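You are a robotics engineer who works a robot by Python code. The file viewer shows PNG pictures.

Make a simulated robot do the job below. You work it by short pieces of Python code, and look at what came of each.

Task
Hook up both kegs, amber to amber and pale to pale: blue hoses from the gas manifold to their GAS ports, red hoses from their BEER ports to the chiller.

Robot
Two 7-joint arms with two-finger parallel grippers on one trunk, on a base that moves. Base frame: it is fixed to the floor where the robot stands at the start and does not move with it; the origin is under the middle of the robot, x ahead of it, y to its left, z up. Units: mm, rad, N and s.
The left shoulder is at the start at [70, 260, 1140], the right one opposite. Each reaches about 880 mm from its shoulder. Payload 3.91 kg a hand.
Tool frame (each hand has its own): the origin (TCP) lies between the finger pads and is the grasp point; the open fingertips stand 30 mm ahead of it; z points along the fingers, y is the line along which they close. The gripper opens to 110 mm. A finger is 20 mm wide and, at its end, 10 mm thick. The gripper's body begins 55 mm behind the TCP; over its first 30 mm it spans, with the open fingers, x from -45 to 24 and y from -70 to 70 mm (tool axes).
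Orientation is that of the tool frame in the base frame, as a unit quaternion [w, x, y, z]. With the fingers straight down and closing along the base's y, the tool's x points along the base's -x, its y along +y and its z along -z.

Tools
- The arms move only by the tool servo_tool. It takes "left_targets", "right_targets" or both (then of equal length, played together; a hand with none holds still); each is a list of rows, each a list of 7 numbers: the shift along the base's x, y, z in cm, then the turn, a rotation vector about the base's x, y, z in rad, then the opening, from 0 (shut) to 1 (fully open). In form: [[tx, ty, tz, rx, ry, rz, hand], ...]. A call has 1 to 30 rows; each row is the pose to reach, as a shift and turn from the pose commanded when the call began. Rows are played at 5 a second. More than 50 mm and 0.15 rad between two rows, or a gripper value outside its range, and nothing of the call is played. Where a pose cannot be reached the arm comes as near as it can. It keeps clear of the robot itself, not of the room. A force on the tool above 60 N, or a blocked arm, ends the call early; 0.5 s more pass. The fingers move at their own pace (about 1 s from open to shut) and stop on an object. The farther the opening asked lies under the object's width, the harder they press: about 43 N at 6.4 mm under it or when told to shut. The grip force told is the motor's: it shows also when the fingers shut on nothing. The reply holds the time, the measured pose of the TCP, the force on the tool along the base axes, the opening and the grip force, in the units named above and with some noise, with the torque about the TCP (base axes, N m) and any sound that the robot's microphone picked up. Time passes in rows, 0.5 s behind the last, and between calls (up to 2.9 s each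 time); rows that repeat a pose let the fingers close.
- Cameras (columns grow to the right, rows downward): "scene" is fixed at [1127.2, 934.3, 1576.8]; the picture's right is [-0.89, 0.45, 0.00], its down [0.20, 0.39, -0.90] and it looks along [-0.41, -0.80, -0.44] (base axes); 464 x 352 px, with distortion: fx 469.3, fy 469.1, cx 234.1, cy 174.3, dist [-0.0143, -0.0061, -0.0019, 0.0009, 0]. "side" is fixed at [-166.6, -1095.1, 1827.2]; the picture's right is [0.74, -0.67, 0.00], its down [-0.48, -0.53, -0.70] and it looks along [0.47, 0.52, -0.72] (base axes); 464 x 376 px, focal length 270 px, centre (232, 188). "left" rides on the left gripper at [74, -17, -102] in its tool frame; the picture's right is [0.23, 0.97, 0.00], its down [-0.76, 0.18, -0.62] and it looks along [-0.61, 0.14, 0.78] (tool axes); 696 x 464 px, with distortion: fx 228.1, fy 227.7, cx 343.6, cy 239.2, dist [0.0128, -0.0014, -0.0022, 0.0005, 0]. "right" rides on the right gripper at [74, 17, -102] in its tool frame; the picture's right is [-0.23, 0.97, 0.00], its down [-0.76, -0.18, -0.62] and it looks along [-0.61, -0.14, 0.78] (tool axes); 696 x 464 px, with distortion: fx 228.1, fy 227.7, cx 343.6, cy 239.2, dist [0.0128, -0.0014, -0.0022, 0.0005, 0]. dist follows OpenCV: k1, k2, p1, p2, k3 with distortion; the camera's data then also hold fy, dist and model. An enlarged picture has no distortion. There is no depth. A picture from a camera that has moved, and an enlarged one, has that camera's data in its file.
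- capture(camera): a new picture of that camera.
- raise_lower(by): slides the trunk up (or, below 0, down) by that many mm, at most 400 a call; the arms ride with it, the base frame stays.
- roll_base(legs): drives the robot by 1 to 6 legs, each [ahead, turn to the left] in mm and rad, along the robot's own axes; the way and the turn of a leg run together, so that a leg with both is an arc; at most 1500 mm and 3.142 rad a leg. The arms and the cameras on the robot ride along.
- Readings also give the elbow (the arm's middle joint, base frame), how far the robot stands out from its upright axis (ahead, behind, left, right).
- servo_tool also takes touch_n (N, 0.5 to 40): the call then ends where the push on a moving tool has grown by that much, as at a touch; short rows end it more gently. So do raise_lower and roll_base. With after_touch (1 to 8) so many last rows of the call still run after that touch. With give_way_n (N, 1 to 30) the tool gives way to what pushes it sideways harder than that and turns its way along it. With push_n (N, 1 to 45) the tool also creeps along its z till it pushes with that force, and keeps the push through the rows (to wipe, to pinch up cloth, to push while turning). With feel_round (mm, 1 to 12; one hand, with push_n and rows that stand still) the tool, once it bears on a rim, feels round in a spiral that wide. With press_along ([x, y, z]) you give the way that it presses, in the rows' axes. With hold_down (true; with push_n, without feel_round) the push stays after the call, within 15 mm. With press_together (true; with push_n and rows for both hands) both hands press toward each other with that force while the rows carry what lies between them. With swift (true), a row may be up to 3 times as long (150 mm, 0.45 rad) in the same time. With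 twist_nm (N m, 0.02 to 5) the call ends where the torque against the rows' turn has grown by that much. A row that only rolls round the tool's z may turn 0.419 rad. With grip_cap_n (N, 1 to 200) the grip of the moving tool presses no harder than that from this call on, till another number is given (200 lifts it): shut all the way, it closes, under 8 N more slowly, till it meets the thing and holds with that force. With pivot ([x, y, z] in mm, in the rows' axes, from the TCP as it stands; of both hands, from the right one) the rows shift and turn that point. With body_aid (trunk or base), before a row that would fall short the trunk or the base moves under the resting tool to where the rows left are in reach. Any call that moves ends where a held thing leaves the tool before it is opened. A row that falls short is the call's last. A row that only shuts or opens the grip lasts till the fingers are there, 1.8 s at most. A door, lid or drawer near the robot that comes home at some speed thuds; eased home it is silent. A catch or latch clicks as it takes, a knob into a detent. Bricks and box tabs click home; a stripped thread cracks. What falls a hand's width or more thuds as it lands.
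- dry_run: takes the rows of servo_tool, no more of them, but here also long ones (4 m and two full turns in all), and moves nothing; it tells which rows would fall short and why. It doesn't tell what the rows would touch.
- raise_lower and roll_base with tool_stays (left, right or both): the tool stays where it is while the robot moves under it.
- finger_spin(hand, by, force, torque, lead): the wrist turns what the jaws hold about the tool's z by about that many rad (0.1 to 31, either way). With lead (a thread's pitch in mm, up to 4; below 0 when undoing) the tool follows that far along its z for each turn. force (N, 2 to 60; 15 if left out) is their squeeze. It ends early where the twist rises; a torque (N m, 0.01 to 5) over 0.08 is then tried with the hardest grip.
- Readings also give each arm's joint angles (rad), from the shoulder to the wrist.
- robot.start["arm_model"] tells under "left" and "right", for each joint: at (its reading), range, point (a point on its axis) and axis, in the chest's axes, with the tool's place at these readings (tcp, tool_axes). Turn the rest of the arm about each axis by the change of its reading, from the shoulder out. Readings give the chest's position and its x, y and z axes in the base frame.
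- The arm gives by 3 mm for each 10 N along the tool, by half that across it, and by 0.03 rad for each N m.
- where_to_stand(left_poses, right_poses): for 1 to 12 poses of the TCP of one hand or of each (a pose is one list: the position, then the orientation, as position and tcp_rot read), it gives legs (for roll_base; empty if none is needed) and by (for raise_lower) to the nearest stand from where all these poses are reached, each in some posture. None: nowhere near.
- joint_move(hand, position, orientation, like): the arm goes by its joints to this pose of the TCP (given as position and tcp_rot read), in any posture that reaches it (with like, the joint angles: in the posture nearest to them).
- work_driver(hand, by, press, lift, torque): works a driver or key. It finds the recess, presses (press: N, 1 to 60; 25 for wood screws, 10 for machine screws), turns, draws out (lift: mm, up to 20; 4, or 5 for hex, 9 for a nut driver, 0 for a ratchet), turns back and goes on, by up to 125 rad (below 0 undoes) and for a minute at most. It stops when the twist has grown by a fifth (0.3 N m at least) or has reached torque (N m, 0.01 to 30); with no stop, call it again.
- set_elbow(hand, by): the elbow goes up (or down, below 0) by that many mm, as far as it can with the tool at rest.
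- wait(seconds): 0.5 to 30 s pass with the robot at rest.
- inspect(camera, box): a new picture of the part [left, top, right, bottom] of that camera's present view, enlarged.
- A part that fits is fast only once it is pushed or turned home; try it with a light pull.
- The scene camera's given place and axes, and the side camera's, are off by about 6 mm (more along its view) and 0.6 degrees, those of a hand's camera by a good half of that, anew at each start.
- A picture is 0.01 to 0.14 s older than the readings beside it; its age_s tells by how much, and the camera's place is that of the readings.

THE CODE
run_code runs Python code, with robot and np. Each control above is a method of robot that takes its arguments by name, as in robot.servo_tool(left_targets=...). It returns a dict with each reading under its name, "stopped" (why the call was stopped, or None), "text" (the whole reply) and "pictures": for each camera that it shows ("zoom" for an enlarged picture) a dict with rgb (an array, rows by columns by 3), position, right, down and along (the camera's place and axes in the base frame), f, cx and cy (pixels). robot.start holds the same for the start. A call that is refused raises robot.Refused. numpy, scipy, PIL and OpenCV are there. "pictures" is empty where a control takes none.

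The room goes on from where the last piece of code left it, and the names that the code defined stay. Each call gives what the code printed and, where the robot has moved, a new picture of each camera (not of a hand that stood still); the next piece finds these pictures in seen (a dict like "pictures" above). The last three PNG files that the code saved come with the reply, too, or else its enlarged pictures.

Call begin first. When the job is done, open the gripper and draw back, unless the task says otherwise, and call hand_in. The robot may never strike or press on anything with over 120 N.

Request:
begin()

```text
The code runs in /workdir/runs/start0.
t: 0.0
left_position: [313.3, -46.0, 1299.5]
left_tcp_rot: [0.0, 0.0, 1.0, 0.001]
left_contact_force: [-0.4, 0.7, -0.1]
left_moment: [-0.01, 0.02, -0.01]
left_finger_gap: 109.9
left_grip_force: 0.0
left_joint angles: [2.885, -0.106, -1.841, 1.496, -1.155, 1.332, -2.991]
left_elbow: [170.8, 191.8, 1499.8]
right_position: [76.3, -549.3, 1227.6]
right_tcp_rot: [0.0, 0.0, 1.0, 0.0]
right_contact_force: [-0.7, 0.7, 0.0]
right_moment: [0.0, 0.02, 0.0]
right_finger_gap: 110.0
right_grip_force: 0.0
right_joint angles: [2.588, 0.173, 0.784, 2.058, 1.253, 1.047, 1.864]
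right_elbow: [244.8, -347.0, 1465.1]
trunk travel left (down, up): [-650.0, 290.0]
robot x, y, heading: [1.7, 0.6, 0.002]
stands out: [358.0, 284.0, 323.0, 620.0]
chest position: [-0.2, 0.5, 1140.8]
chest axes: [[1.0, 0.0, -0.0001], [0.0, 1.0, 0.0002], [0.0001, -0.0002, 1.0]]
at 0 s; pictures: scene, right, left, side
```

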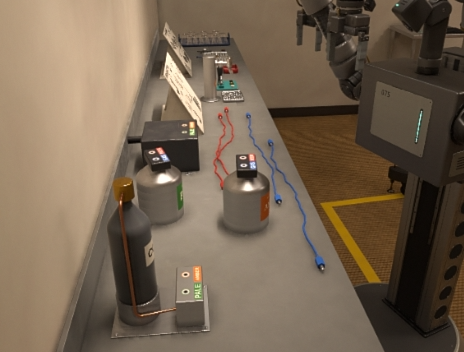

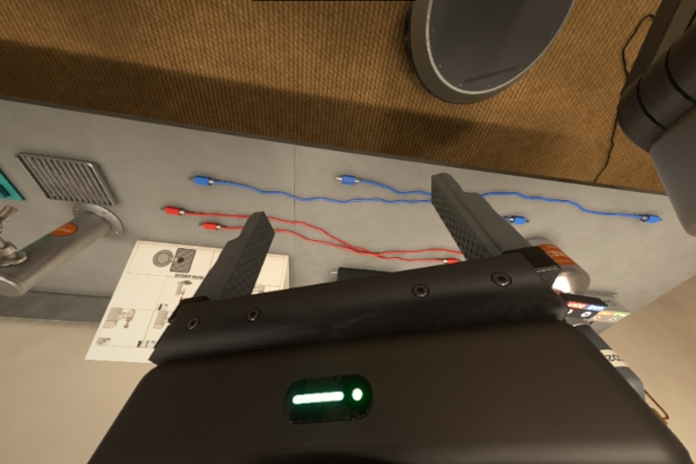

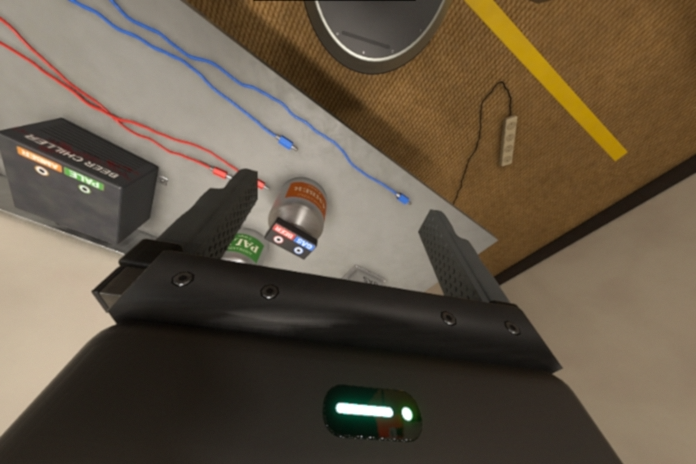

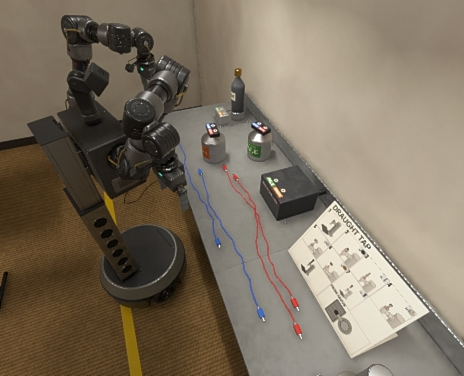

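```python
import json
print(robot.start.keys())
print(json.dumps(robot.start['arm_model'], default=str)[:3000])
for k,v in robot.start['pictures'].items():
    print(k,{a:b for a,b in v.items() if a!='rgb'})
r=robot.inspect(camera='scene',box=[90,130,290,350])
r=robot.inspect(camera='side',box=[180,60,330,220])
r=robot.inspect(camera='side',box=[280,190,440,370])
```

```text
dict_keys(['stopped', 'text', 't', 'left_position', 'left_tcp_rot', 'left_contact_force', 'left_moment', 'left_finger_gap', 'left_grip_force', 'left_joint angles', 'left_elbow', 'right_position', 'right_tcp_rot', 'right_contact_force', 'right_moment', 'right_finger_gap', 'right_grip_force', 'right_joint angles', 'right_elbow', 'trunk travel left (down, up)', 'robot x, y, heading', 'stands out', 'chest position', 'chest axes', 'pictures', 'arm_model'])
{"left": {"at": [2.88468, -0.10716, -1.84115, 1.49592, -1.15611, 1.33081, -2.99184], "range": [[-1.15192, 2.96706], [-0.40143, 2.56563], [-2.56563, 2.56563], [0.03491, 2.51327], [-1.46608, 1.46608], [-2.00713, 2.00713], [-3.00197, 3.00197]], "point": [[69.9, 188.0, 0.0], [69.9, 260.4, 0.0], [98.6, 248.3, 109.2], [172.7, 190.2, 358.7], [238.1, -34.4, 366.8], [312.5, -45.7, 348.4], [312.6, -45.7, 293.4]], "axis": [[0.0, -1.0, 0.0002], [-0.9672, 0.0001, 0.254], [-0.2526, 0.1068, -0.9617], [0.9393, 0.2656, -0.2172], [-0.2345, 0.0348, -0.9715], [0.1492, 0.9888, -0.0006], [-0.0005, 0.0006, 1.0]], "slides": [false, false, false, false, false, false, false], "tcp": [312.6, -45.8, 158.4], "tool_axes": [[-1.0, 0.0, -0.0005], [0.0, 1.0, -0.0006], [0.0005, -0.0006, -1.0]]}, "right": {"at": [2.58867, 0.17331, 0.78435, 2.05844, 1.25262, 1.0479, 1.86401], "range": [[-1.15192, 2.96706], [-0.40143, 2.56563], [-2.56563, 2.56563], [0.03491, 2.51327], [-1.46608, 1.46608],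 [-2.00713, 2.00713], [-3.00197, 3.00197]], "point": [[69.9, -187.6, 0.1], [69.9, -259.9, 0.1], [128.6, -279.5, 95.3], [244.9, -346.7, 325.7], [56.6, -485.5, 316.3], [76.0, -549.7, 277.6], [75.9, -549.7, 222.6]], "axis": [[0.0, -1.0, 0.0002], [0.8511, -0.0001, -0.525], [0.5172, -0.1723, 0.8384], [0.5371, -0.6973, -0.4747], [0.1447, -0.4782, 0.8662], [0.9573, 0.289, -0.0004], [-0.0004, 0.0001, -1.0]], "slides": [false, false, false, false, false, false, false], "tcp": [75.9, -549.7, 87.6], "tool_axes": [[-1.0, 0.0001, 0.0004], [0.0001, 1.0, 0.0001], [-0.0004, 0.0001, -1.0]]}}
scene {'position': array([1127.2,  934.3, 1576.8]), 'right': array([-0.8918,  0.4525,  0.    ]), 'down': array([ 0.2   ,  0.3942, -0.897 ]), 'along': array([-0.4059, -0.7999, -0.442 ]), 'f': 469.3, 'cx': 234.1, 'cy': 174.3, 'fy': 469.1, 'dist': array([-0.0143, -0.0061, -0.0019,  0.0009,  0.    ]), 'model': 'radial', 'age_s': 0.036}
right {'position': array([   1.9, -531.5, 1329.9]), 'right': array([0.2259, 0.9741, 0.002 ]), 'down': array([ 0.7622, -0.1781,  0.6225]), 'along': array([ 0.6067, -0.1392, -0.7827]), 'f': 228.1, 'cx': 343.6, 'cy': 239.2, 'fy': 227.7, 'dist': array([ 0.0128, -0.0014, -0.0022,  0.0005,  0.    ]), 'model': 'radial', 'age_s': 0.029}
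left {'position': array([ 238.8,  -64.8, 1399.6]), 'right': array([-0.2267,  0.9739,  0.0014]), 'down': array([0.7614, 0.1763, 0.6238]), 'along': array([ 0.6073,  0.1425, -0.7816]), 'f': 228.1, 'cx': 343.6, 'cy': 239.2, 'fy': 227.7, 'dist': array([ 0.0128, -0.0014, -0.0022,  0.0005,  0.    ]), 'model': 'radial', 'age_s': 0.044}
side {'position': array([ -166.6, -1095.1,  1827.2]), 'right': array([ 0.7439, -0.6683,  0.    ]), 'down': array([-0.4793, -0.5335, -0.6968]), 'along': array([ 0.4657,  0.5184, -0.7172]), 'f': 270.1, 'cx': 232.0, 'cy': 188.0, 'age_s': 0.033}
at 0 s; pictures: 002_zoom.png, 003_zoom.png, 004_zoom.png
```

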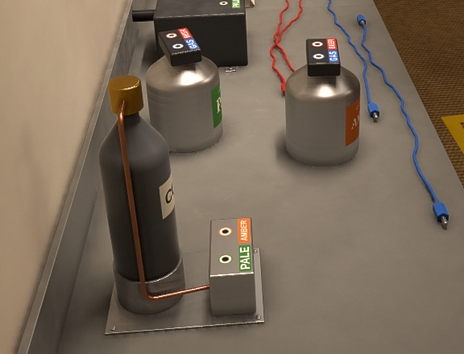

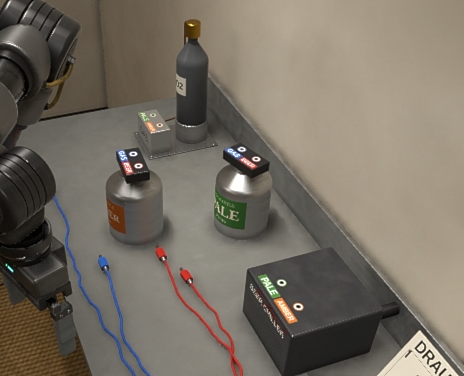

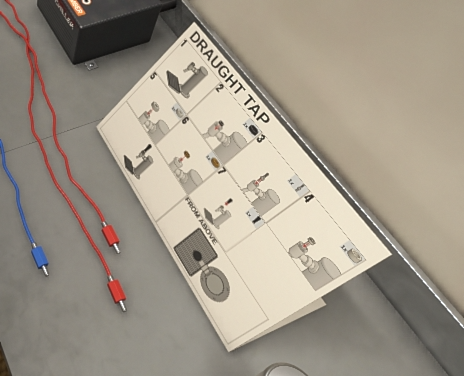

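```python
import cv2
from PIL import Image
from scipy.spatial.transform import Rotation as Rot
np.set_printoptions(precision=3,suppress=True,linewidth=160)
def K(p): return np.array([[p['f'],0,p['cx']],[0,p.get('fy',p['f']),p['cy']],[0,0,1.]])
def ray(p,u,v):
    d=p.get('dist')
    if d is not None:
        xy=cv2.undistortPoints(np.array([[[u,v]]],float),K(p),np.array(d,float))[0,0]
    else: xy=[(u-p['cx'])/p['f'],(v-p['cy'])/p.get('fy',p['f'])]
    r=np.array(p['right'])*xy[0]+np.array(p['down'])*xy[1]+np.array(p['along'])
    return np.array(p['position'],float),r/np.linalg.norm(r)
def onz(p,u,v,z):
    o,r=ray(p,u,v); return o+r*(z-o[2])/r[2]
def tri(*obs):
    A=np.zeros((3,3));b=np.zeros(3);rs=[]
    for p,u,v in obs:
        o,r=ray(p,u,v);M=np.eye(3)-np.outer(r,r);A+=M;b+=M@o;rs.append((o,M))
    X=np.linalg.solve(A,b)
    return X,[round(float(np.linalg.norm(M@(X-o))),1) for o,M in rs]
def proj(p,X):
    X=np.atleast_2d(np.array(X,float))-p['position']
    c=np.c_[X@p['right'],X@p['down'],X@p['along']]
    d=p.get('dist'); d=np.zeros(5) if d is None else np.array(d,float)
    return cv2.projectPoints(c,np.zeros(3),np.zeros(3),K(p),d)[0].reshape(-1,2)
S0=robot.start['pictures']
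zs=[]
for cam,box in [('scene',[130,110,270,216]),('scene',[200,90,340,280]),('side',[190,100,280,190]),('left',[0,100,330,300])]:
    r=robot.inspect(camera=cam,box=box); z=r['pictures']['zoom']; zs.append(z); print({a:b for a,b in z.items() if a!='rgb'}, z['rgb'].shape)
sc,sd,L0,R0=S0['scene'],S0['side'],S0['left'],S0['right']
print('blue1 end', tri((sc,321,263),(L0,403,198),(R0,651,218)))
print('blue2 end', tri((sc,278,201),(L0,286,143),(R0,517,219),(sd,200,172)))
print('blue far', tri((sc,248,117),(R0,203,181),(sd,261,313)))
print('blue2 far', tri((sc,270,144),(R0,348,179),(sd,218,243)))
print('red a',tri((sc,220,117),(R0,172,211),(sd,298,329)))
print('red b',tri((sc,226,111),(R0,210,226),(sd,295,304)))
```

```text
{'position': array([1127.2,  934.3, 1576.8]), 'right': array([-0.892,  0.453,  0.   ]), 'down': array([ 0.2  ,  0.394, -0.897]), 'along': array([-0.406, -0.8  , -0.442]), 'f': 1553.7, 'cx': 345.1, 'cy': 214.4, 'age_s': 0.036} (354, 464, 3)
{'position': array([1127.2,  934.3, 1576.8]), 'right': array([-0.892,  0.453,  0.   ]), 'down': array([ 0.2  ,  0.394, -0.897]), 'along': array([-0.406, -0.8  , -0.442]), 'f': 874.2, 'cx': 164.9, 'cy': 156.9, 'age_s': 0.036} (354, 464, 3)
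{'position': array([ -166.6, -1095.1,  1827.2]), 'right': array([ 0.744, -0.668,  0.   ]), 'down': array([-0.479, -0.533, -0.697]), 'along': array([ 0.466,  0.518, -0.717]), 'f': 1128.5, 'cx': 219.5, 'cy': 367.6, 'age_s': 0.033} (376, 464, 3)
{'position': array([ 238.8,  -64.8, 1399.6]), 'right': array([-0.227,  0.974,  0.001]), 'down': array([0.761, 0.176, 0.624]), 'along': array([ 0.607,  0.142, -0.782]), 'f': 490.2, 'cx': 725.0, 'cy': 312.8, 'age_s': 0.044} (460, 696, 3)
blue1 end (array([493.042, 160.52 , 840.31 ]), [7.4, 3.2, 7.4])
blue2 end (array([ 422.712, -166.087,  836.854]), [10.2, 6.4, 4.1, 8.7])
blue far (array([ 137.226, -895.966,  845.176]), [11.0, 10.1, 10.6])
blue2 far (array([ 208.062, -574.882,  843.471]), [9.1, 7.1, 10.9])
red a (array([  205.564, -1026.96 ,   821.347]), [3.3, 3.4, 4.0])
red b (array([ 236.071, -946.818,  869.371]), [20.8, 22.2, 23.3])
at 0 s; pictures: 006_zoom.png, 007_zoom.png, 008_zoom.png
```

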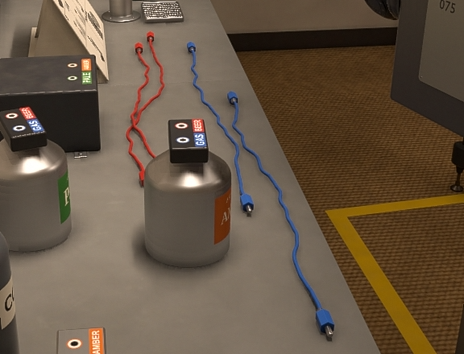

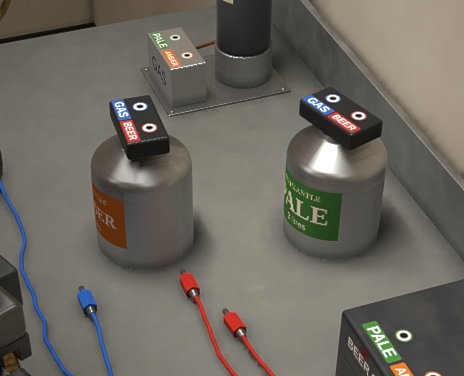

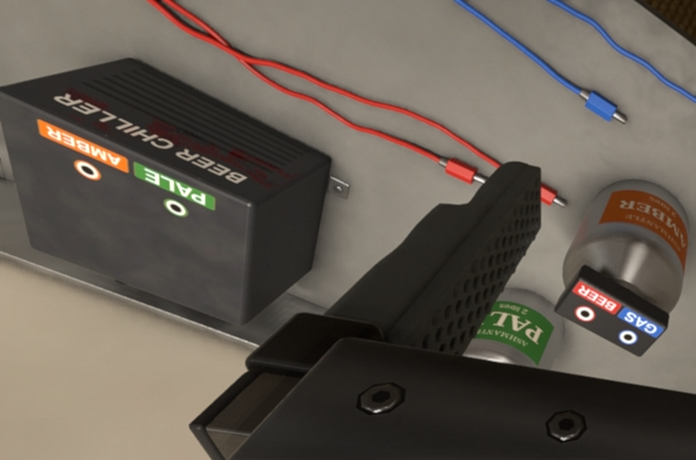

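```python
zA,zB,zC,zD=zs
r=robot.inspect(camera='scene',box=[130,130,270,236]); zE=r['pictures']['zoom']
r=robot.inspect(camera='scene',box=[100,230,240,336]); zF=r['pictures']['zoom']
r=robot.inspect(camera='side',box=[240,155,330,228]); zG=r['pictures']['zoom']
print('amber gas',tri((zB,184,141),(zC,141,106),(zD,628,337)))
print('amber beer',tri((zB,182,125),(zC,149,128),(zD,584,314)))
print('pale gas',tri((zB,19,129),(zC,333,98)))
print('pale beer',tri((zB,13,115),(zC,358,115)))
print('chill pale',tri((zB,73,78),(zC,403,336),(zD,176,208)))
print('chill amber',tri((zB,72,65),(zD,88,170)))
print('mani amber',tri((zB,74,343),(zC,187,56)))
```

```text
amber gas (array([ 583.658,  -91.713, 1026.479]), [8.6, 12.1, 6.4])
amber beer (array([ 561.303, -137.425, 1027.94 ]), [8.2, 11.1, 7.2])
pale gas (array([ 779.005, -254.268, 1026.744]), [4.9, 4.9])
pale beer (array([ 771.733, -304.862, 1029.055]), [4.8, 4.8])
chill pale (array([ 577.371, -556.727,  958.241]), [11.8, 9.9, 12.3])
chill amber (array([ 549.781, -600.383,  968.934]), [8.0, 8.0])
mani amber (array([843.27 , 114.529, 901.3  ]), [6.8, 6.8])
at 0 s; pictures: 009_zoom.png, 010_zoom.png, 011_zoom.png
```

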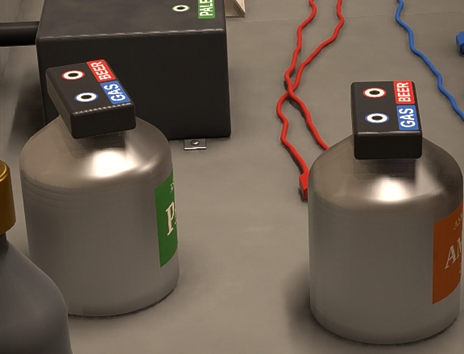

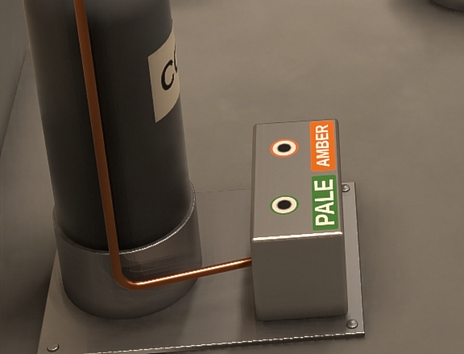

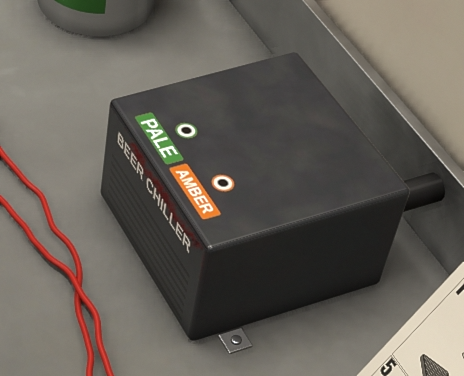

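```python
E=np.array([onz(L0,183,0,830),onz(L0,400,168,830),onz(L0,497,240,830),onz(R0,0,98,830),onz(R0,300,141,830),onz(R0,650,190,830)])
print(E)
d=np.linalg.svd(E[:,:2]-E[:,:2].mean(0))[2]; print(d, np.arctan2(d[1,1],d[1,0]), E[:,:2]@d[1])
AM=robot.start['arm_model']
def fk(h,q,full=False):
    m=AM[h];R=np.eye(3);t=np.zeros(3);pts=[];ax=[]
    for i in range(7):
        p=np.array(m['point'][i]);a=np.array(m['axis'][i]);a=a/np.linalg.norm(a)
        pts.append(R@p+t);ax.append(R@a)
        Ri=Rot.from_rotvec(a*(q[i]-m['at'][i])).as_matrix()
        t=t+R@(p-Ri@p);R=R@Ri
    P=R@np.array(m['tcp'])+t;T=R@np.array(m['tool_axes']).T
    return (P,T,np.array(pts),np.array(ax)) if full else (P,T)
for h in ['left','right']:
    P,T,pts,ax=fk(h,np.zeros(7),True);print(h,P,'\n',T,'\n',pts,'\n',ax)
r=robot.inspect(camera='scene',box=[280,170,464,352])
r=robot.inspect(camera='side',box=[60,150,260,330])
r=robot.inspect(camera='left',box=[260,115,330,170])
```

```text
[[  231.748  -349.569   830.   ]
 [  422.456   126.448   830.   ]
 [  575.061   516.657   830.   ]
 [  -76.984 -1163.683   830.   ]
 [  114.632  -649.705   830.   ]
 [  411.597   116.614   830.   ]]
[[ 0.362  0.932]
 [-0.932  0.362]] 2.771062543794692 [-342.603 -347.998 -348.948 -349.622 -342.116 -341.437]
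left [  69.914  260.225 -877.913] 
 [[-1.  0.  0.]
 [ 0.  1. -0.]
 [-0. -0. -1.]] 
 [[  69.9    188.       0.   ]
 [  69.904  260.4     -0.028]
 [  69.892  260.401 -113.583]
 [ 101.013  260.362 -378.438]
 [  69.997  260.298 -610.443]
 [  70.034  260.344 -687.913]
 [  69.971  260.284 -742.913]] 
 [[ 0. -1.  0.]
 [ 1.  0.  0.]
 [-0.  0.  1.]
 [-0. -1.  0.]
 [ 1. -0.  0.]
 [-0. -1.  0.]
 [-0.  0.  1.]]
right [  70.157 -260.212 -877.792] 
 [[-1.  0.  0.]
 [ 0.  1. -0.]
 [-0. -0. -1.]] 
 [[  69.9   -187.6      0.1  ]
 [  69.892 -259.9      0.127]
 [  69.934 -259.962 -113.42 ]
 [ 101.001 -259.988 -378.298]
 [  70.047 -260.161 -610.36 ]
 [  70.072 -260.215 -687.792]
 [  70.094 -260.156 -742.792]] 
 [[ 0. -1.  0.]
 [-1.  0. -0.]
 [ 0. -0. -1.]
 [-0. -1.  0.]
 [-1.  0. -0.]
 [-0. -1.  0.]
 [ 0. -0. -1.]]
at 0 s; pictures: 012_zoom.png, 013_zoom.png, 014_zoom.png
```

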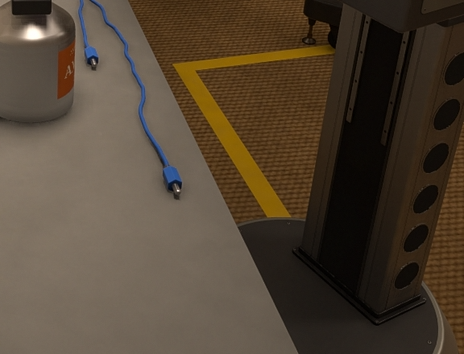

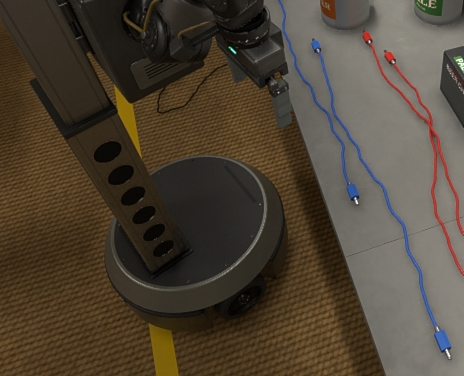

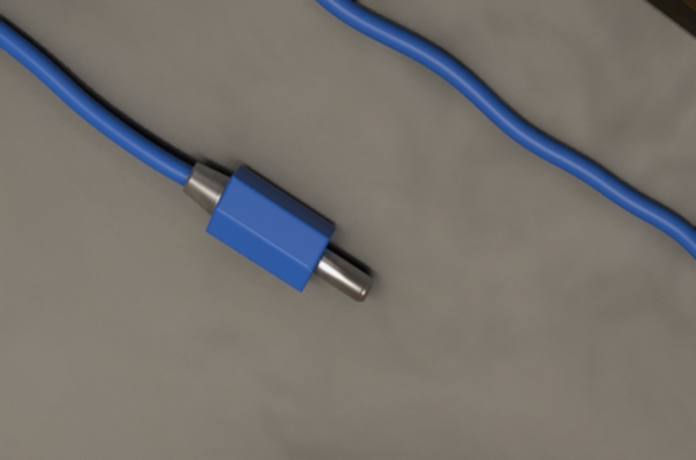

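```python
from scipy.optimize import least_squares
UP=np.array([0,0,1.])
def nrm(v): v=np.array(v,float); return v/np.linalg.norm(v)
def ik1(h,P,T,q0,wq=0.0):
    lo,hi=np.array(AM[h]['range']).T
    q=np.clip(np.array(q0,float),lo+.02,hi-.02)
    for it in range(60):
        p,t,pts,ax=fk(h,q,True)
        e=np.r_[(P-p)/300,Rot.from_matrix(T@t.T).as_rotvec()]
        J=np.vstack([np.cross(ax,p-pts).T/300,ax.T])
        Ji=J.T@np.linalg.inv(J@J.T+1e-3*np.eye(6))
        dq=Ji@e
        if it<40:
            m=(q-(lo+hi)/2)/((hi-lo)/2)
            dq+=(np.eye(7)-Ji@J)@(-0.3*m**5*wq)
        s=np.abs(dq).max()
        if s>0.5: dq*=0.5/s
        q=np.clip(q+dq,lo+.01,hi-.01)
        if np.abs(e).max()<1e-3 and (wq==0 or it>40): break
    p,t,pts,ax=fk(h,q,True)
    err=np.linalg.norm(np.r_[(P-p),300*Rot.from_matrix(T@t.T).as_rotvec()])
    return q,err,np.minimum(q-lo,hi-q).min(),pts
rng=np.random.default_rng(0)
def iks(h,P,T,n=8):
    lo,hi=np.array(AM[h]['range']).T;out=[]
    for i in range(n):
        q0=lo+(hi-lo)*(0.15+0.7*rng.random(7))
        q,err,mg,pts=ik1(h,P,T,q0,1.0)
        if err<3 and not any(np.abs(q-o[0]).max()<0.3 for o in out): out.append((q,mg,pts))
    return sorted(out,key=lambda o:-o[1])
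def Tpick(t,th):
    t=nrm(t);z=np.sin(th)*t-np.cos(th)*UP;x=-(np.cos(th)*t+np.sin(th)*UP);return np.c_[x,np.cross(z,x),z]
def Tins(az,th):
    h=np.array([np.cos(az),np.sin(az),0]);z=np.cos(th)*h-np.sin(th)*UP;x=np.cos(th)*UP+np.sin(th)*h;return np.c_[x,np.cross(z,x),z]
import time
t0=time.time()
th=np.radians(30);C=np.array([0,0,1200.])
def show(n,h,P,T):
    s=iks(h,np.array(P,float)-C,T,6)
    print(n,h,[(np.round(q,2).tolist(),round(mg,2),np.round(pts[3]+C).tolist()) for q,mg,pts in s[:2]])
for h in ['left','right']:
    show('b1L',h,[400,310,865],Tpick([0,1,0],th))
    show('b2L',h,[450,-20,865],Tpick([0,1,0],th))
    show('b1R',h,[420,-250,865],Tpick([0,-1,0],th))
    for az in [-0.6,0,0.6]:
        for n,P in [('mani',[743,440,950]),('amb',[575,100,1080]),('pale',[820,20,1080]),('chil',[730,-335,1010])]:
            if (h=='left' and n=='chil') or (h=='right' and n=='mani'): continue
            T=Tins(az,th);show(n+str(az),h,np.array(P)-25*T[:,2],T)
print(time.time()-t0)
```

```text
b1L left []
b2L left []
b1R left []
mani-0.6 left [([1.35, 0.99, -1.56, 1.15, -0.37, 0.37, -1.84], np.float64(1.01), [297.0, 561.0, 1149.0]), ([1.18, 0.97, -1.18, 1.11, -0.61, 0.3, -2.04], np.float64(0.86), [296.0, 555.0, 1120.0])]
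amb-0.6 left [([1.63, 0.72, -1.46, 2.25, -0.94, -0.68, -0.86], np.float64(0.26), [375.0, 486.0, 1220.0]), ([-0.99, 2.56, 0.88, 2.26, -0.32, -0.66, -0.82], np.float64(0.01), [356.0, 450.0, 1363.0])]
pale-0.6 left [([1.52, 0.25, -1.34, 1.07, -0.68, -0.27, -1.58], np.float64(0.65), [444.0, 324.0, 1190.0])]
mani0 left [([1.17, 1.01, -1.31, 1.53, -0.4, -0.52, -1.51], np.float64(0.98), [283.0, 564.0, 1119.0]), ([0.9, 0.93, -0.84, 1.52, -0.53, -0.59, -1.71], np.float64(0.93), [275.0, 550.0, 1065.0])]
amb0 left [([2.25, -0.03, -2.22, 2.24, -1.3, -0.68, 0.73], np.float64(0.17), [375.0, 223.0, 1422.0]), ([1.06, 0.35, -1.15, 2.25, 0.41, -1.96, -2.35], np.float64(0.04), [395.0, 364.0, 1033.0])]
pale0 left [([1.56, 0.03, -1.37, 1.0, -0.88, -0.88, -1.05], np.float64(0.43), [449.0, 242.0, 1204.0])]
mani0.6 left [([0.86, 0.67, -0.76, 1.51, -0.23, -1.33, -1.77], np.float64(0.67), [319.0, 479.0, 1015.0]), ([0.78, -0.18, 0.33, 1.44, 0.88, -0.78, 2.33], np.float64(0.22), [354.0, 203.0, 954.0])]
amb0.6 left [([2.28, -0.37, -2.3, 1.87, -1.42, -0.07, 1.07], np.float64(0.03), [344.0, 101.0, 1409.0])]
pale0.6 left []
b1L right []
b2L right [([1.34, 0.41, -1.62, 1.91, -0.98, -0.18, 1.38], np.float64(0.49), [419.0, -384.0, 1116.0])]
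b1R right [([1.78, 0.12, -2.34, 2.04, -1.32, 0.01, -1.32], np.float64(0.15), [444.0, -283.0, 1259.0])]
amb-0.6 right []
pale-0.6 right []
chil-0.6 right [([0.94, 0.51, -0.76, 1.65, -0.24, -1.64, -1.8], np.float64(0.37), [358.0, -425.0, 1016.0]), ([0.84, -0.3, 0.08, 1.52, 1.3, -0.74, 2.13], np.float64(0.11), [362.0, -152.0, 982.0])]
amb0 right [([1.25, -0.12, -1.41, 1.78, 0.49, -1.97, -2.19], np.float64(0.04), [425.0, -185.0, 1088.0])]
pale0 right [([1.55, -0.07, -1.33, 0.88, -0.82, -0.91, -1.13], np.float64(0.33), [445.0, -202.0, 1199.0]), ([1.35, -0.07, -0.98, 0.97, -0.53, -1.15, -1.68], np.float64(0.33), [440.0, -206.0, 1134.0])]
chil0 right [([1.37, 0.89, -1.39, 1.74, -0.68, -0.77, -1.19], np.float64(0.77), [327.0, -536.0, 1155.0]), ([1.04, 0.81, -0.84, 1.72, -0.84, -0.87, -1.42], np.float64(0.63), [320.0, -517.0, 1077.0])]
amb0.6 right [([1.79, 0.11, -1.65, 1.94, -1.01, -0.79, -0.49], np.float64(0.45), [441.0, -271.0, 1281.0]), ([0.77, -0.23, -0.86, 1.94, 0.9, -1.65, 2.71], np.float64(0.17), [337.0, -151.0, 954.0])]
pale0.6 right [([1.48, 0.14, -1.21, 0.99, -0.71, -0.36, -1.68], np.float64(0.54), [448.0, -285.0, 1175.0])]
chil0.6 right [([1.17, 0.94, -1.02, 1.47, -0.73, -0.03, -1.85], np.float64(0.74), [302.0, -550.0, 1120.0]), ([1.86, 0.06, 2.26, 1.32, 1.38, -0.51, -0.46], np.float64(0.08), [436.0, -305.0, 1290.0])]
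5.282833099365234
at 0 s; pictures: none, as the robot has not moved
```

```python
def best(h,P,T,cz,n=6):
    s=iks(h,np.array(P,float)-np.array([0,0,cz]),T,n)
    return (round(float(s[0][1]),2),np.round(s[0][0],1).tolist()) if s else None
for thd in [15,30]:
  th=np.radians(thd)
  for cz in [1300,1420]:
    print('--- th',thd,'cz',cz)
    for h in ['left','right']:
        for n,P,t in [('b1L',[400,310,865],1),('b2L',[450,-20,865],1),('rL',[580,-120,865],1),('R0',[450,0,865],-1),('R250',[450,-250,865],-1),('R500',[550,-500,865],-1)]:
            print(n,h,best(h,P,Tpick([0,t,0],th),cz,5))
    for h,n,P,azs in [('left','mani',[743,440,950],[-.6,0]),('left','amb',[575,100,1080],[-.9,-.5]),('right','amb',[575,100,1080],[.5,.9]),('left','pale',[820,20,1080],[-.6,-.3]),('right','pale',[820,20,1080],[.3,.6]),('right','chil',[730,-335,1010],[0,.5])]:
        print(n,h,[best(h,np.array(P)-25*Tins(az,th)[:,2],Tins(az,th),cz,4) for az in azs])
```

```text
--- th 15 cz 1300
b1L left (0.18, [1.5, 0.6, -2.2, 2.0, -1.3, -0.4, -1.7])
b2L left (0.08, [1.4, -0.3, -2.1, 1.2, -1.3, 0.0, -1.6])
rL left None
R0 left (0.39, [1.3, 0.2, -1.8, 1.6, -1.1, -0.3, 1.4])
R250 left None
R500 left None
b1L right None
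b2L right (0.4, [1.3, 0.2, -1.8, 1.7, -1.1, -0.3, 1.3])
rL right (0.32, [1.2, 0.3, -1.6, 1.2, -1.1, -0.1, 0.8])
R0 right None
R250 right None
R500 right (0.27, [1.3, -0.1, 1.7, 1.2, 1.1, -0.1, -1.0])
mani left [(0.81, [0.9, 0.8, -1.1, 0.8, -0.1, 0.6, -2.1]), (1.09, [0.8, 0.9, -1.2, 1.3, 0.3, -0.4, -1.9])]
amb left [(0.45, [0.8, 0.8, -1.0, 2.1, -0.3, -0.3, -2.0]), (0.3, [0.4, 0.4, -0.5, 2.2, -0.4, -0.9, -2.3])]
amb right [(0.57, [1.2, 0.2, -1.9, 1.9, 0.7, -1.2, -2.1]), (0.62, [1.1, 0.4, -1.4, 1.9, -0.1, -0.7, -2.0])]
pale left [(0.71, [1.3, 0.3, -1.6, 1.1, -0.0, -0.3, -1.7]), (0.64, [1.2, 0.2, -1.5, 1.2, 0.0, -0.7, -1.8])]
pale right [(0.54, [1.4, 0.1, -1.7, 1.1, 0.0, -0.7, -1.5]), (0.61, [1.2, 0.2, -1.4, 1.1, -0.1, -0.3, -1.9])]
chil right [(0.87, [1.0, 0.9, -1.5, 1.6, 0.4, -0.7, -1.9]), (1.07, [1.0, 1.0, -1.5, 1.4, 0.1, 0.0, -1.8])]
--- th 15 cz 1420
b1L left (0.26, [1.1, 0.6, -2.0, 1.6, -1.2, -0.6, -2.0])
b2L left (0.16, [0.4, -0.2, -0.9, 1.0, 0.4, -1.7, 2.1])
rL left None
R0 left (0.47, [0.9, 0.1, -1.6, 1.3, -1.0, -0.4, 0.9])
R250 left None
R500 left None
b1L right None
b2L right (0.43, [0.9, 0.2, -1.5, 1.3, -1.0, -0.5, 0.8])
rL right (0.44, [1.0, 0.2, -1.5, 0.7, -1.0, -0.1, 0.4])
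R0 right (0.21, [0.4, -0.2, -0.9, 1.1, 0.4, -1.7, 2.0])
R250 right (0.25, [0.2, 0.2, -0.7, 1.5, 0.7, -1.8, 1.5])
R500 right (0.63, [0.5, 0.4, -0.0, 0.9, -0.5, -1.4, 1.9])
mani left [None, (0.8, [0.7, 0.6, -1.3, 0.8, 0.5, -0.1, -1.8])]
amb left [(0.67, [0.5, 0.7, -0.8, 1.8, -0.3, -0.2, -2.3]), (0.55, [0.7, 0.7, -1.6, 2.0, 0.6, -0.6, -2.4])]
amb right [(0.55, [0.9, 0.1, -1.9, 1.7, 0.8, -0.9, -2.3]), (0.73, [0.9, 0.3, -1.6, 1.7, 0.2, -0.4, -2.2])]
pale left [(0.58, [1.1, 0.2, -1.5, 0.8, 0.1, -0.0, -1.9]), (0.52, [1.1, 0.1, -1.6, 0.9, 0.3, -0.5, -1.8])]
pale right [(0.41, [1.1, 0.0, -1.6, 0.8, 0.2, -0.5, -1.8]), (0.48, [1.1, 0.1, -1.5, 0.7, 0.1, -0.1, -1.9])]
chil right [(0.88, [0.6, 0.7, -1.2, 1.3, 0.4, -0.4, -2.1]), (1.05, [0.8, 0.8, -1.4, 1.1, 0.3, 0.2, -1.9])]
--- th 30 cz 1300
b1L left (0.11, [1.5, 0.3, -2.4, 1.9, -1.4, -0.3, -1.4])
b2L left None
rL left None
R0 left (0.52, [1.1, 0.3, -1.5, 1.7, -0.9, -0.3, 1.1])
R250 left (0.05, [1.0, -0.4, -1.5, 0.9, -0.9, -0.3, 1.0])
R500 left None
b1L right None
b2L right (0.51, [1.1, 0.4, -1.5, 1.7, -1.0, -0.3, 1.1])
rL right (0.48, [1.2, 0.4, -1.5, 1.2, -1.0, 0.1, 0.7])
R0 right None
R250 right (0.11, [1.5, 0.1, -2.3, 1.7, -1.4, -0.1, -1.5])
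R500 right (0.22, [0.5, 0.5, -0.4, 1.4, 0.5, -1.8, 1.2])
mani left [(0.9, [1.1, 0.9, -1.4, 0.9, -0.3, 0.4, -2.0]), (1.14, [0.8, 0.9, -1.0, 1.4, -0.2, -0.5, -1.8])]
amb left [(0.44, [1.1, 0.8, -1.2, 2.1, -0.7, -0.4, -1.6]), (0.3, [1.2, 0.7, -1.2, 2.2, -0.9, -1.0, -1.2])]
amb right [(0.44, [0.9, 0.0, -0.9, 1.9, -0.9, -1.3, -1.5]), (0.65, [1.3, 0.3, -1.4, 1.9, -0.6, -0.7, -1.5])]
pale left [(0.65, [1.4, 0.2, -1.5, 1.1, -0.4, -0.2, -1.6]), (0.57, [1.3, 0.2, -1.2, 1.1, -0.5, -0.7, -1.7])]
pale right [(0.48, [1.3, 0.1, -1.3, 1.0, -0.5, -0.7, -1.6]), (0.55, [1.4, 0.1, -1.4, 1.0, -0.5, -0.3, -1.7])]
chil right [(0.87, [0.9, 0.8, -1.0, 1.6, -0.4, -0.8, -1.7]), (0.83, [0.8, 0.8, -0.8, 1.4, -0.6, -0.2, -2.0])]
--- th 30 cz 1420
b1L left (0.16, [0.2, 0.5, -0.9, 1.6, 0.4, -1.8, 2.0])
b2L left (0.02, [0.6, -0.4, -1.1, 0.7, 0.6, -1.7, 2.0])
rL left None
R0 left (0.55, [0.7, 0.3, -1.3, 1.3, -0.9, -0.4, 0.6])
R250 left None
R500 left None
b1L right None
b2L right (0.56, [0.7, 0.3, -1.3, 1.3, -0.9, -0.3, 0.6])
rL right (0.51, [1.0, 0.2, -1.4, 0.7, -1.0, 0.1, 0.3])
R0 right (0.08, [0.5, -0.3, -1.2, 0.8, 0.7, -1.8, 2.0])
R250 right (0.14, [0.4, 0.3, -1.1, 1.4, 0.6, -1.9, 1.8])
R500 right (0.47, [0.6, 0.1, 0.0, 0.7, 1.0, -1.1, 0.5])
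mani left [None, (0.97, [0.7, 0.7, -1.0, 1.0, -0.0, -0.2, -2.0])]
amb left [(0.61, [1.0, 0.8, -1.5, 1.9, -0.2, -0.3, -1.9]), (0.48, [0.9, 0.7, -1.5, 2.0, -0.0, -0.9, -1.9])]
amb right [(0.58, [1.0, 0.2, -1.6, 1.7, 0.0, -1.1, -1.9]), (0.71, [1.1, 0.3, -1.5, 1.7, -0.2, -0.6, -1.8])]
pale left [(0.56, [1.2, 0.2, -1.5, 0.8, -0.3, -0.1, -1.8]), (0.51, [1.1, 0.1, -1.4, 0.9, -0.2, -0.6, -1.8])]
pale right [(0.41, [1.2, 0.0, -1.5, 0.8, -0.2, -0.5, -1.7]), (0.46, [1.2, 0.1, -1.6, 0.7, -0.2, -0.1, -1.7])]
chil right [(1.08, [0.9, 0.8, -1.5, 1.4, 0.1, -0.6, -1.7]), (1.03, [0.9, 0.8, -1.3, 1.2, -0.2, 0.0, -2.0])]
at 0 s; pictures: none, as the robot has not moved
```

```python
HB=-0.3705
RB=Rot.from_euler('z',HB).as_matrix()   # bench axes in base frame
def B2W(P): return RB@np.array(P,float)
def W2B(P): return np.array(P,float)@RB
def q2m(q): return Rot.from_quat([q[1],q[2],q[3],q[0]]).as_matrix()
def m2q(M): q=Rot.from_matrix(M).as_quat(); return [float(q[3]),float(q[0]),float(q[1]),float(q[2])]
ST={}
def upd(r):
    for k,v in r.items():
        if k not in('pictures','text'): ST[k]=v
    return r
upd(robot.start)
def pose(h,r=None):
    r=r or ST
    return W2B(r[h+'_position']),RB.T@q2m(r[h+'_tcp_rot'])
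def rep(hs=('left','right')):
    for h in hs:
        P,T=pose(h)
        print(h,'P',P.round(1),'z',T[:,2].round(3),'x',T[:,0].round(3),'F',W2B(ST[h+'_contact_force']).round(1),'gap',ST[h+'_finger_gap'],'grip',ST[h+'_grip_force'],'q',np.round(ST[h+'_joint angles'],2),'elb',W2B(ST[h+'_elbow']).round())
    print('t',ST['t'],'stopped',ST['stopped'],'base',ST['robot x, y, heading'],'chest',ST['chest position'])
def toB(p):
    p=dict(p)
    for k in('position','right','down','along'): p[k]=W2B(p[k])
    return p
def chestB():
    return W2B(ST['chest position']),RB.T@np.array(ST['chest axes']).T
def iksB(h,P,T,n=8):
    c,A=chestB(); return iks(h,A.T@(np.array(P,float)-c),A.T@T,n)
def jmove(h,P,T,like=None):
    kw=dict(hand=h,position=B2W(P).tolist(),orientation=m2q(RB@T))
    if like is not None: kw['like']=[float(x) for x in like]
    return upd(robot.joint_move(**kw))
r=upd(robot.raise_lower(by=200)); print(r['text'])
r=upd(robot.roll_base(legs=[[0,HB]])); print(r['text'])
rep()
for h,P,az in [('left',[500,230,1230],-0.3),('right',[500,-230,1230],0.3)]:
    print(h,[(q.round(2),round(m,2)) for q,m,_ in iksB(h,P,Tins(az,np.radians(50)))])
```

```text
t: 3.0
left_position: [313.8, -45.4, 1497.6]
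left_tcp_rot: [0.0, 0.0, 1.0, 0.001]
left_contact_force: [-0.3, -0.1, -0.4]
left_moment: [0.02, 0.05, 0.02]
left_finger_gap: 109.9
left_grip_force: 0.1
left_joint angles: [2.887, -0.106, -1.847, 1.497, -1.145, 1.333, -2.986]
left_elbow: [170.0, 187.8, 1698.9]
right_position: [75.6, -550.9, 1426.9]
right_tcp_rot: [0.0, 0.0, 1.0, 0.001]
right_contact_force: [0.5, -1.0, 0.1]
right_moment: [-0.01, -0.04, -0.01]
right_finger_gap: 110.0
right_grip_force: 0.1
right_joint angles: [2.59, 0.173, 0.787, 2.058, 1.25, 1.049, 1.864]
right_elbow: [243.2, -349.1, 1666.7]
trunk travel left (down, up): [-850.0, 90.0]
robot x, y, heading: [1.7, 0.6, 0.002]
stands out: [358.0, 284.0, 323.0, 621.0]
chest position: [-0.0, -2.0, 1339.9]
chest axes: [[1.0, 0.0, 0.0], [0.0, 1.0, 0.0002], [0.0, -0.0002, 1.0]]
t: 5.1
left_position: [273.9, -158.1, 1497.6]
left_tcp_rot: [0.0, 0.184, 0.983, 0.0]
left_contact_force: [0.1, -0.2, 0.4]
left_moment: [0.02, 0.0, 0.01]
left_finger_gap: 109.9
left_grip_force: 0.0
left_joint angles: [2.889, -0.108, -1.848, 1.496, -1.145, 1.335, -2.986]
left_elbow: [228.7, 112.6, 1698.1]
right_position: [-128.3, -541.7, 1425.9]
right_tcp_rot: [0.0, 0.183, 0.983, 0.0]
right_contact_force: [-0.5, 0.1, -0.3]
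right_moment: [0.01, -0.03, -0.01]
right_finger_gap: 110.0
right_grip_force: 0.0
right_joint angles: [2.592, 0.171, 0.789, 2.056, 1.25, 1.051, 1.868]
right_elbow: [104.4, -410.5, 1666.2]
trunk travel left (down, up): [-849.0, 91.0]
robot x, y, heading: [-0.3, 1.8, -0.369]
stands out: [357.0, 284.0, 323.0, 621.0]
chest position: [-1.7, -1.0, 1339.1]
chest axes: [[0.9323, -0.3617, 0.0003], [0.3617, 0.9323, 0.0008], [-0.0006, -0.0007, 1.0]]
left P [ 312.6  -48.2 1497.6] z [ 0.  0. -1.] x [-1. -0.  0.] F [ 0.2 -0.2  0.4] gap 109.9 grip 0.0 q [ 2.89 -0.11 -1.85  1.5  -1.14  1.34 -2.99] elb [ 172.  188. 1698.]
right P [  76.5 -551.4 1425.9] z [ 0.  0. -1.] x [-1.    -0.002  0.   ] F [-0.5 -0.1 -0.3] gap 110.0 grip 0.0 q [2.59 0.17 0.79 2.06 1.25 1.05 1.87] elb [ 246. -345. 1666.]
t 5.1 stopped None base [-0.3, 1.8, -0.369] chest [-1.7, -1.0, 1339.1]
left [(array([-0.75,  2.45,  0.85,  2.4 , -0.83, -0.35, -0.31]), np.float64(0.11)), (array([ 2.12,  0.8 , -1.86,  2.4 , -1.17, -0.33, -0.29]), np.float64(0.11)), (array([ 2.51, -0.39,  2.51,  2.4 ,  0.98, -0.35, -0.46]), np.float64(0.01))]
right [(array([ 2.12,  0.79, -1.86,  2.4 , -1.17, -0.33, -0.28]), np.float64(0.11)), (array([-0.75,  2.46,  0.86,  2.4 , -0.84, -0.35, -0.3 ]), np.float64(0.11))]
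at 5 s; pictures: scene, right, left, side
```

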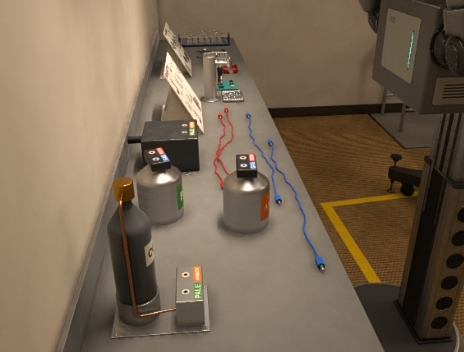

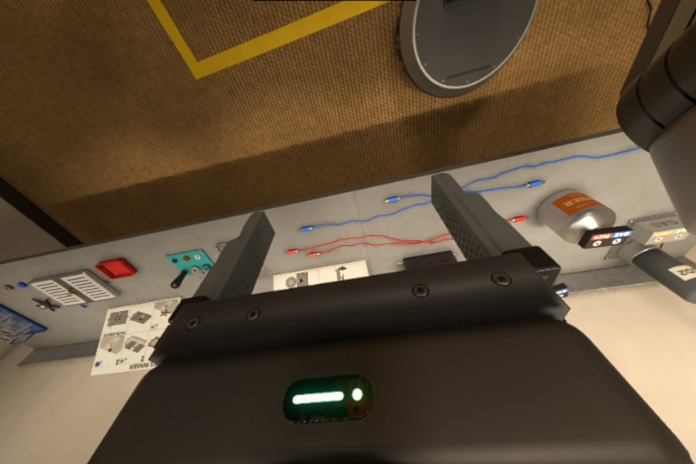

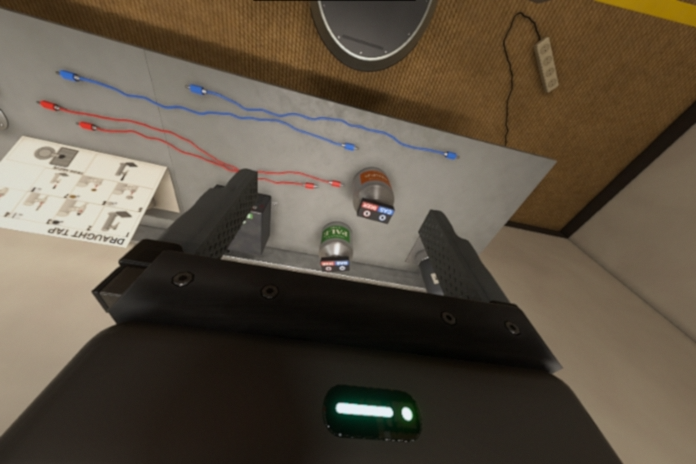

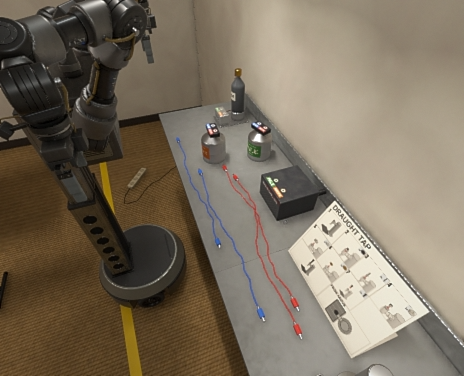

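```python
for h,P,az in [('left',[620,280,1240],-0.3),('right',[620,-280,1240],0.3)]:
    T=Tins(az,np.radians(42))
    s=iksB(h,P,T,10)
    print(h,[(q.round(2),round(m,2)) for q,m,_ in s])
    s=[x for x in s if 0.5<x[0][0]<2.2 and x[0][2]<0]
    try:
        r=jmove(h,P,T,s[0][0]); rep([h])
    except robot.Refused as e: print('REF',e)
```

```text
left [(array([ 1.81,  0.92, -1.59,  1.98, -1.05, -0.37, -0.88]), np.float64(0.42)), (array([-0.83,  2.38,  0.72,  2.01, -0.53, -0.28, -0.74]), np.float64(0.18))]
left P [ 620.2  279.7 1239.7] z [ 0.707 -0.223 -0.671] x [ 0.642 -0.195  0.742] F [ 0.8 -1.1  0.6] gap 109.9 grip 0.1 q [ 1.83  0.92 -1.6   1.99 -1.05 -0.36 -0.87] elb [ 315.  540. 1401.]
t 8.1 stopped None base [-0.3, 1.8, -0.369] chest [0.3, -0.2, 1337.2]
right [(array([ 1.82,  0.92, -1.59,  1.99, -1.06, -0.37, -0.87]), np.float64(0.41)), (array([-0.82,  2.38,  0.72,  2.02, -0.54, -0.28, -0.73]), np.float64(0.18)), (array([ 2.26, -0.34,  2.28,  1.98,  1.14, -0.39, -0.28]), np.float64(0.07))]
right P [ 619.2 -278.9 1238.8] z [ 0.707  0.222 -0.672] x [0.641 0.2   0.741] F [-0.7  0.4  0. ] gap 110.0 grip 0.1 q [ 1.8   0.92 -1.56  1.99 -1.07 -0.36 -0.87] elb [ 313. -543. 1396.]
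t 14.6 stopped None base [-0.3, 1.8, -0.369] chest [0.6, -0.9, 1336.5]
at 15 s; pictures: scene, right, left, side
```

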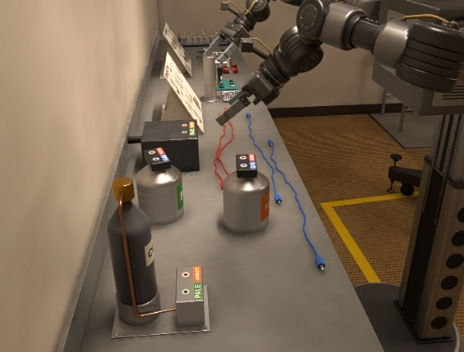

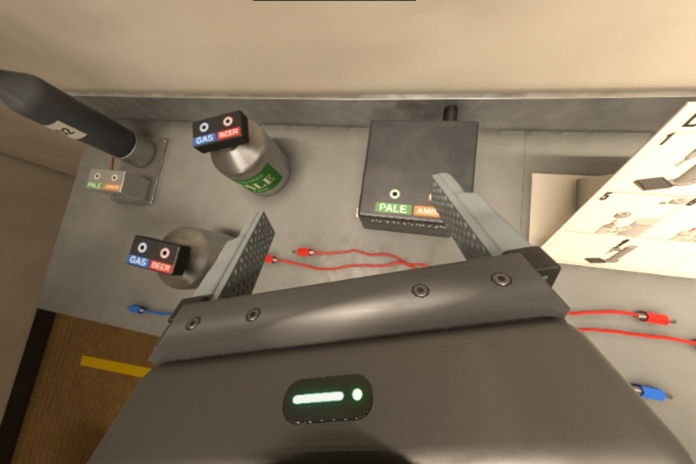

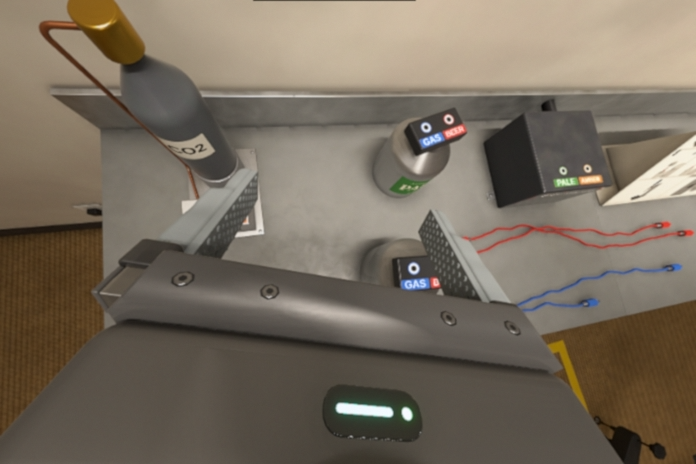

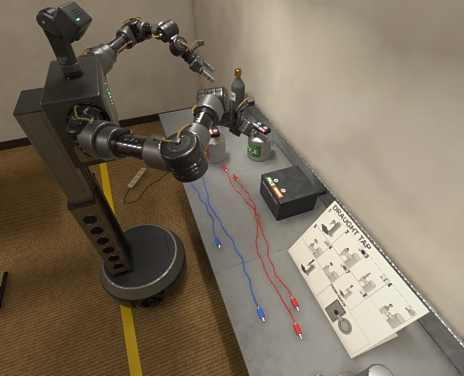

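```python
CMD={h:pose(h) for h in('left','right')}
GR={'left':1.0,'right':1.0}
def sync(h): CMD[h]=pose(h)
def path(h,wps,step=35,astep=0.11):
    P0,T0=CMD[h];out=[]
    for w in wps:
        P1=np.array(w[0],float);T1=w[1] if len(w)>1 and w[1] is not None else T0
        rv=Rot.from_matrix(T1@T0.T).as_rotvec()
        n=max(1,int(np.ceil(max(np.linalg.norm(P1-P0)/step,np.linalg.norm(rv)/astep))))
        for i in range(1,n+1): out.append((P0+(P1-P0)*i/n,Rot.from_rotvec(rv*i/n).as_matrix()@T0))
        P0,T0=P1,T1
    return out
def rows_of(h,ps,g):
    P0,T0=CMD[h]
    return [[*map(float,B2W(P-P0)/10),*map(float,B2W(Rot.from_matrix(T@T0.T).as_rotvec())),float(g)] for P,T in ps]
def dry(h,wps):
    ps=path(h,wps,60,0.2)
    if len(ps)>30: ps=path(h,wps,150,0.45)
    return robot.dry_run(**{h+'_targets':rows_of(h,ps,GR[h])})
def mv(h,wps,g=None,step=35,astep=0.11,hold=0,**kw):
    if g is not None: GR[h]=g
    ps=path(h,wps,step,astep); ps+= [ps[-1]]*hold
    while ps:
        c,ps=ps[:30],ps[30:]
        r=upd(robot.servo_tool(**{h+'_targets':rows_of(h,c,GR[h])},**kw))
        CMD[h]=c[-1];P,T=pose(h)
        e=np.linalg.norm(P-CMD[h][0]);ea=Rot.from_matrix(T@CMD[h][1].T).magnitude()
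        if r['stopped'] or e>6 or ea>0.05:
            print('!!',h,'stopped:',r['stopped'],'err',round(e,1),round(ea,3)); sync(h); return r
    return r
def grip(h,g,n=3,**kw):
    GR[h]=g; return upd(robot.servo_tool(**{h+'_targets':[[0,0,0,0,0,0,g]]*n},**kw))
def cap(cam): return toB(robot.capture(camera=cam)['pictures'][cam])
def zoom(cam,pic,X,half=None,mm=25):
    uv=proj(pic,X)[0];H,W=pic['rgb'].shape[:2]
    d=(np.array(X)-pic['position'])@pic['along']
    if d<20 or not(5<uv[0]<W-5 and 5<uv[1]<H-5): return None
    hh=half or max(H/12,pic['f']*mm/d);hw=hh*W/H
    l=int(np.clip(uv[0]-hw,0,W-2*hw));t=int(np.clip(uv[1]-hh,0,H-2*hh))
    return toB(robot.inspect(camera=cam,box=[l,t,int(l+2*hw),int(t+2*hh)])['pictures']['zoom'])
def find_port(z,X,tol=14):
    im=z['rgb'];uv=proj(z,X)[0];d=(np.array(X)-z['position'])@z['along'];s=z['f']/d
    g=cv2.GaussianBlur(im.min(2),(0,0),1.0);best=None
    for thr in(110,140,170):
        cs,hi=cv2.findContours((g>thr).astype(np.uint8),cv2.RETR_CCOMP,cv2.CHAIN_APPROX_NONE)
        if hi is None: continue
        for c,hh in zip(cs,hi[0]):
            if hh[3]<0 or len(c)<15: continue
            (u,v),(a,b),an=cv2.fitEllipse(c)
            if not(6<max(a,b)/s<15): continue
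            if abs(cv2.contourArea(c)/(np.pi*a*b/4)-1)>0.08: continue
            if im[int(np.clip(v,0,im.shape[0]-1)),int(np.clip(u,0,im.shape[1]-1))].max()>110: continue
            e=np.hypot(u-uv[0],v-uv[1])/s
            if e<tol and(best is None or e<best[0]-1 or (e<best[0]+1 and thr==140)): best=(e,u,v,max(a,b)/s)
    return best
PL,PR=toB(seen['left']),toB(seen['right'])
PORT={'aG':tri((PL,414,268),(PR,142,247))[0],'pG':tri((PL,426,127),(PR,204,127))[0],'pB':tri((PL,449,119),(PR,228,121))[0],'cP':tri((PL,563,171),(PR,395,193))[0]}
PORT['aB']=onz(PR,165,252,PORT['aG'][2]);PORT['cA']=onz(PL,588,169,PORT['cP'][2])
zm=zoom('right',PR,[743,430,905])
PORT['mP']=onz(PR,97,176,905);PORT['mA']=onz(PR,114,177,905)
print(PORT)
OBS=[];VIEW=[0]
def survey(cam,names=None,pic=None):
    pic=pic or cap(cam);VIEW[0]+=1;tiles=[]
    for n in names or PORT:
        z=zoom(cam,pic,PORT[n])
        if z is None: continue
        b=find_port(z,PORT[n])
        if b:
            OBS.append(dict(cam=cam,n=n,view=VIEW[0],z={k:v for k,v in z.items() if k!='rgb'},uv=b[1:3]))
            t=z['rgb'].copy();cv2.drawMarker(t,(int(round(b[1])),int(round(b[2]))),(0,255,0),0,14,1)
            t=cv2.getRectSubPix(t,(140,140),b[1:3]);cv2.putText(t,n,(2,14),0,.5,(255,255,0),1);tiles.append(t)
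        print(cam,n,None if not b else np.round(b,1),end='; ')
    print()
    return tiles
def sheet(tl,name='sheet.png',w=8):
    tl=list(tl)
    while len(tl)%w: tl.append(np.zeros_like(tl[0]))
    Image.fromarray(np.vstack([np.hstack(tl[i:i+w]) for i in range(0,len(tl),w)])).save(name)
tl=survey('left')+survey('right');sheet(tl)
print(dry('left',[([620,420,1200],Tins(0,np.radians(42)))])['text'])
```

```text
{'aG': array([ 583.258,  130.408, 1017.772]), 'pG': array([ 823.561,   61.004, 1018.276]), 'pB': array([ 837.213,   12.623, 1018.507]), 'cP': array([ 746.62 , -306.311,  952.739]), 'aB': array([ 579.59 ,   79.823, 1017.772]), 'cA': array([ 746.019, -378.415,  952.739]), 'mP': array([741.822, 468.008, 905.   ]), 'mA': array([743.539, 412.286, 905.   ])}
left aG [  0.9 347.3 229.1   9.7]; left pG [  2.  354.1 227.7   9.5]; left pB [  2.1 353.  227.6   9.4]; left cP [  0.9 350.7 230.8   9.7]; left aB None; left cA [  1.6 346.7 230.3   9.8]; left mP None; left mA None; 
right aG [  2.1 346.9 241.8   9.7]; right pG [  3.  352.  245.    9.5]; right pB [  2.8 351.5 244.    9.6]; right cP [  1.7 346.5 237.1   9.7]; right aB [  1.8 343.5 238.9   9.8]; right cA None; right mP [  0.3 352.4 232.7  10.1]; right mA [  1.6 353.1 236.2   9.7]; 
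every row is in reach
at 15 s; pictures: scene, side, sheet.png
```

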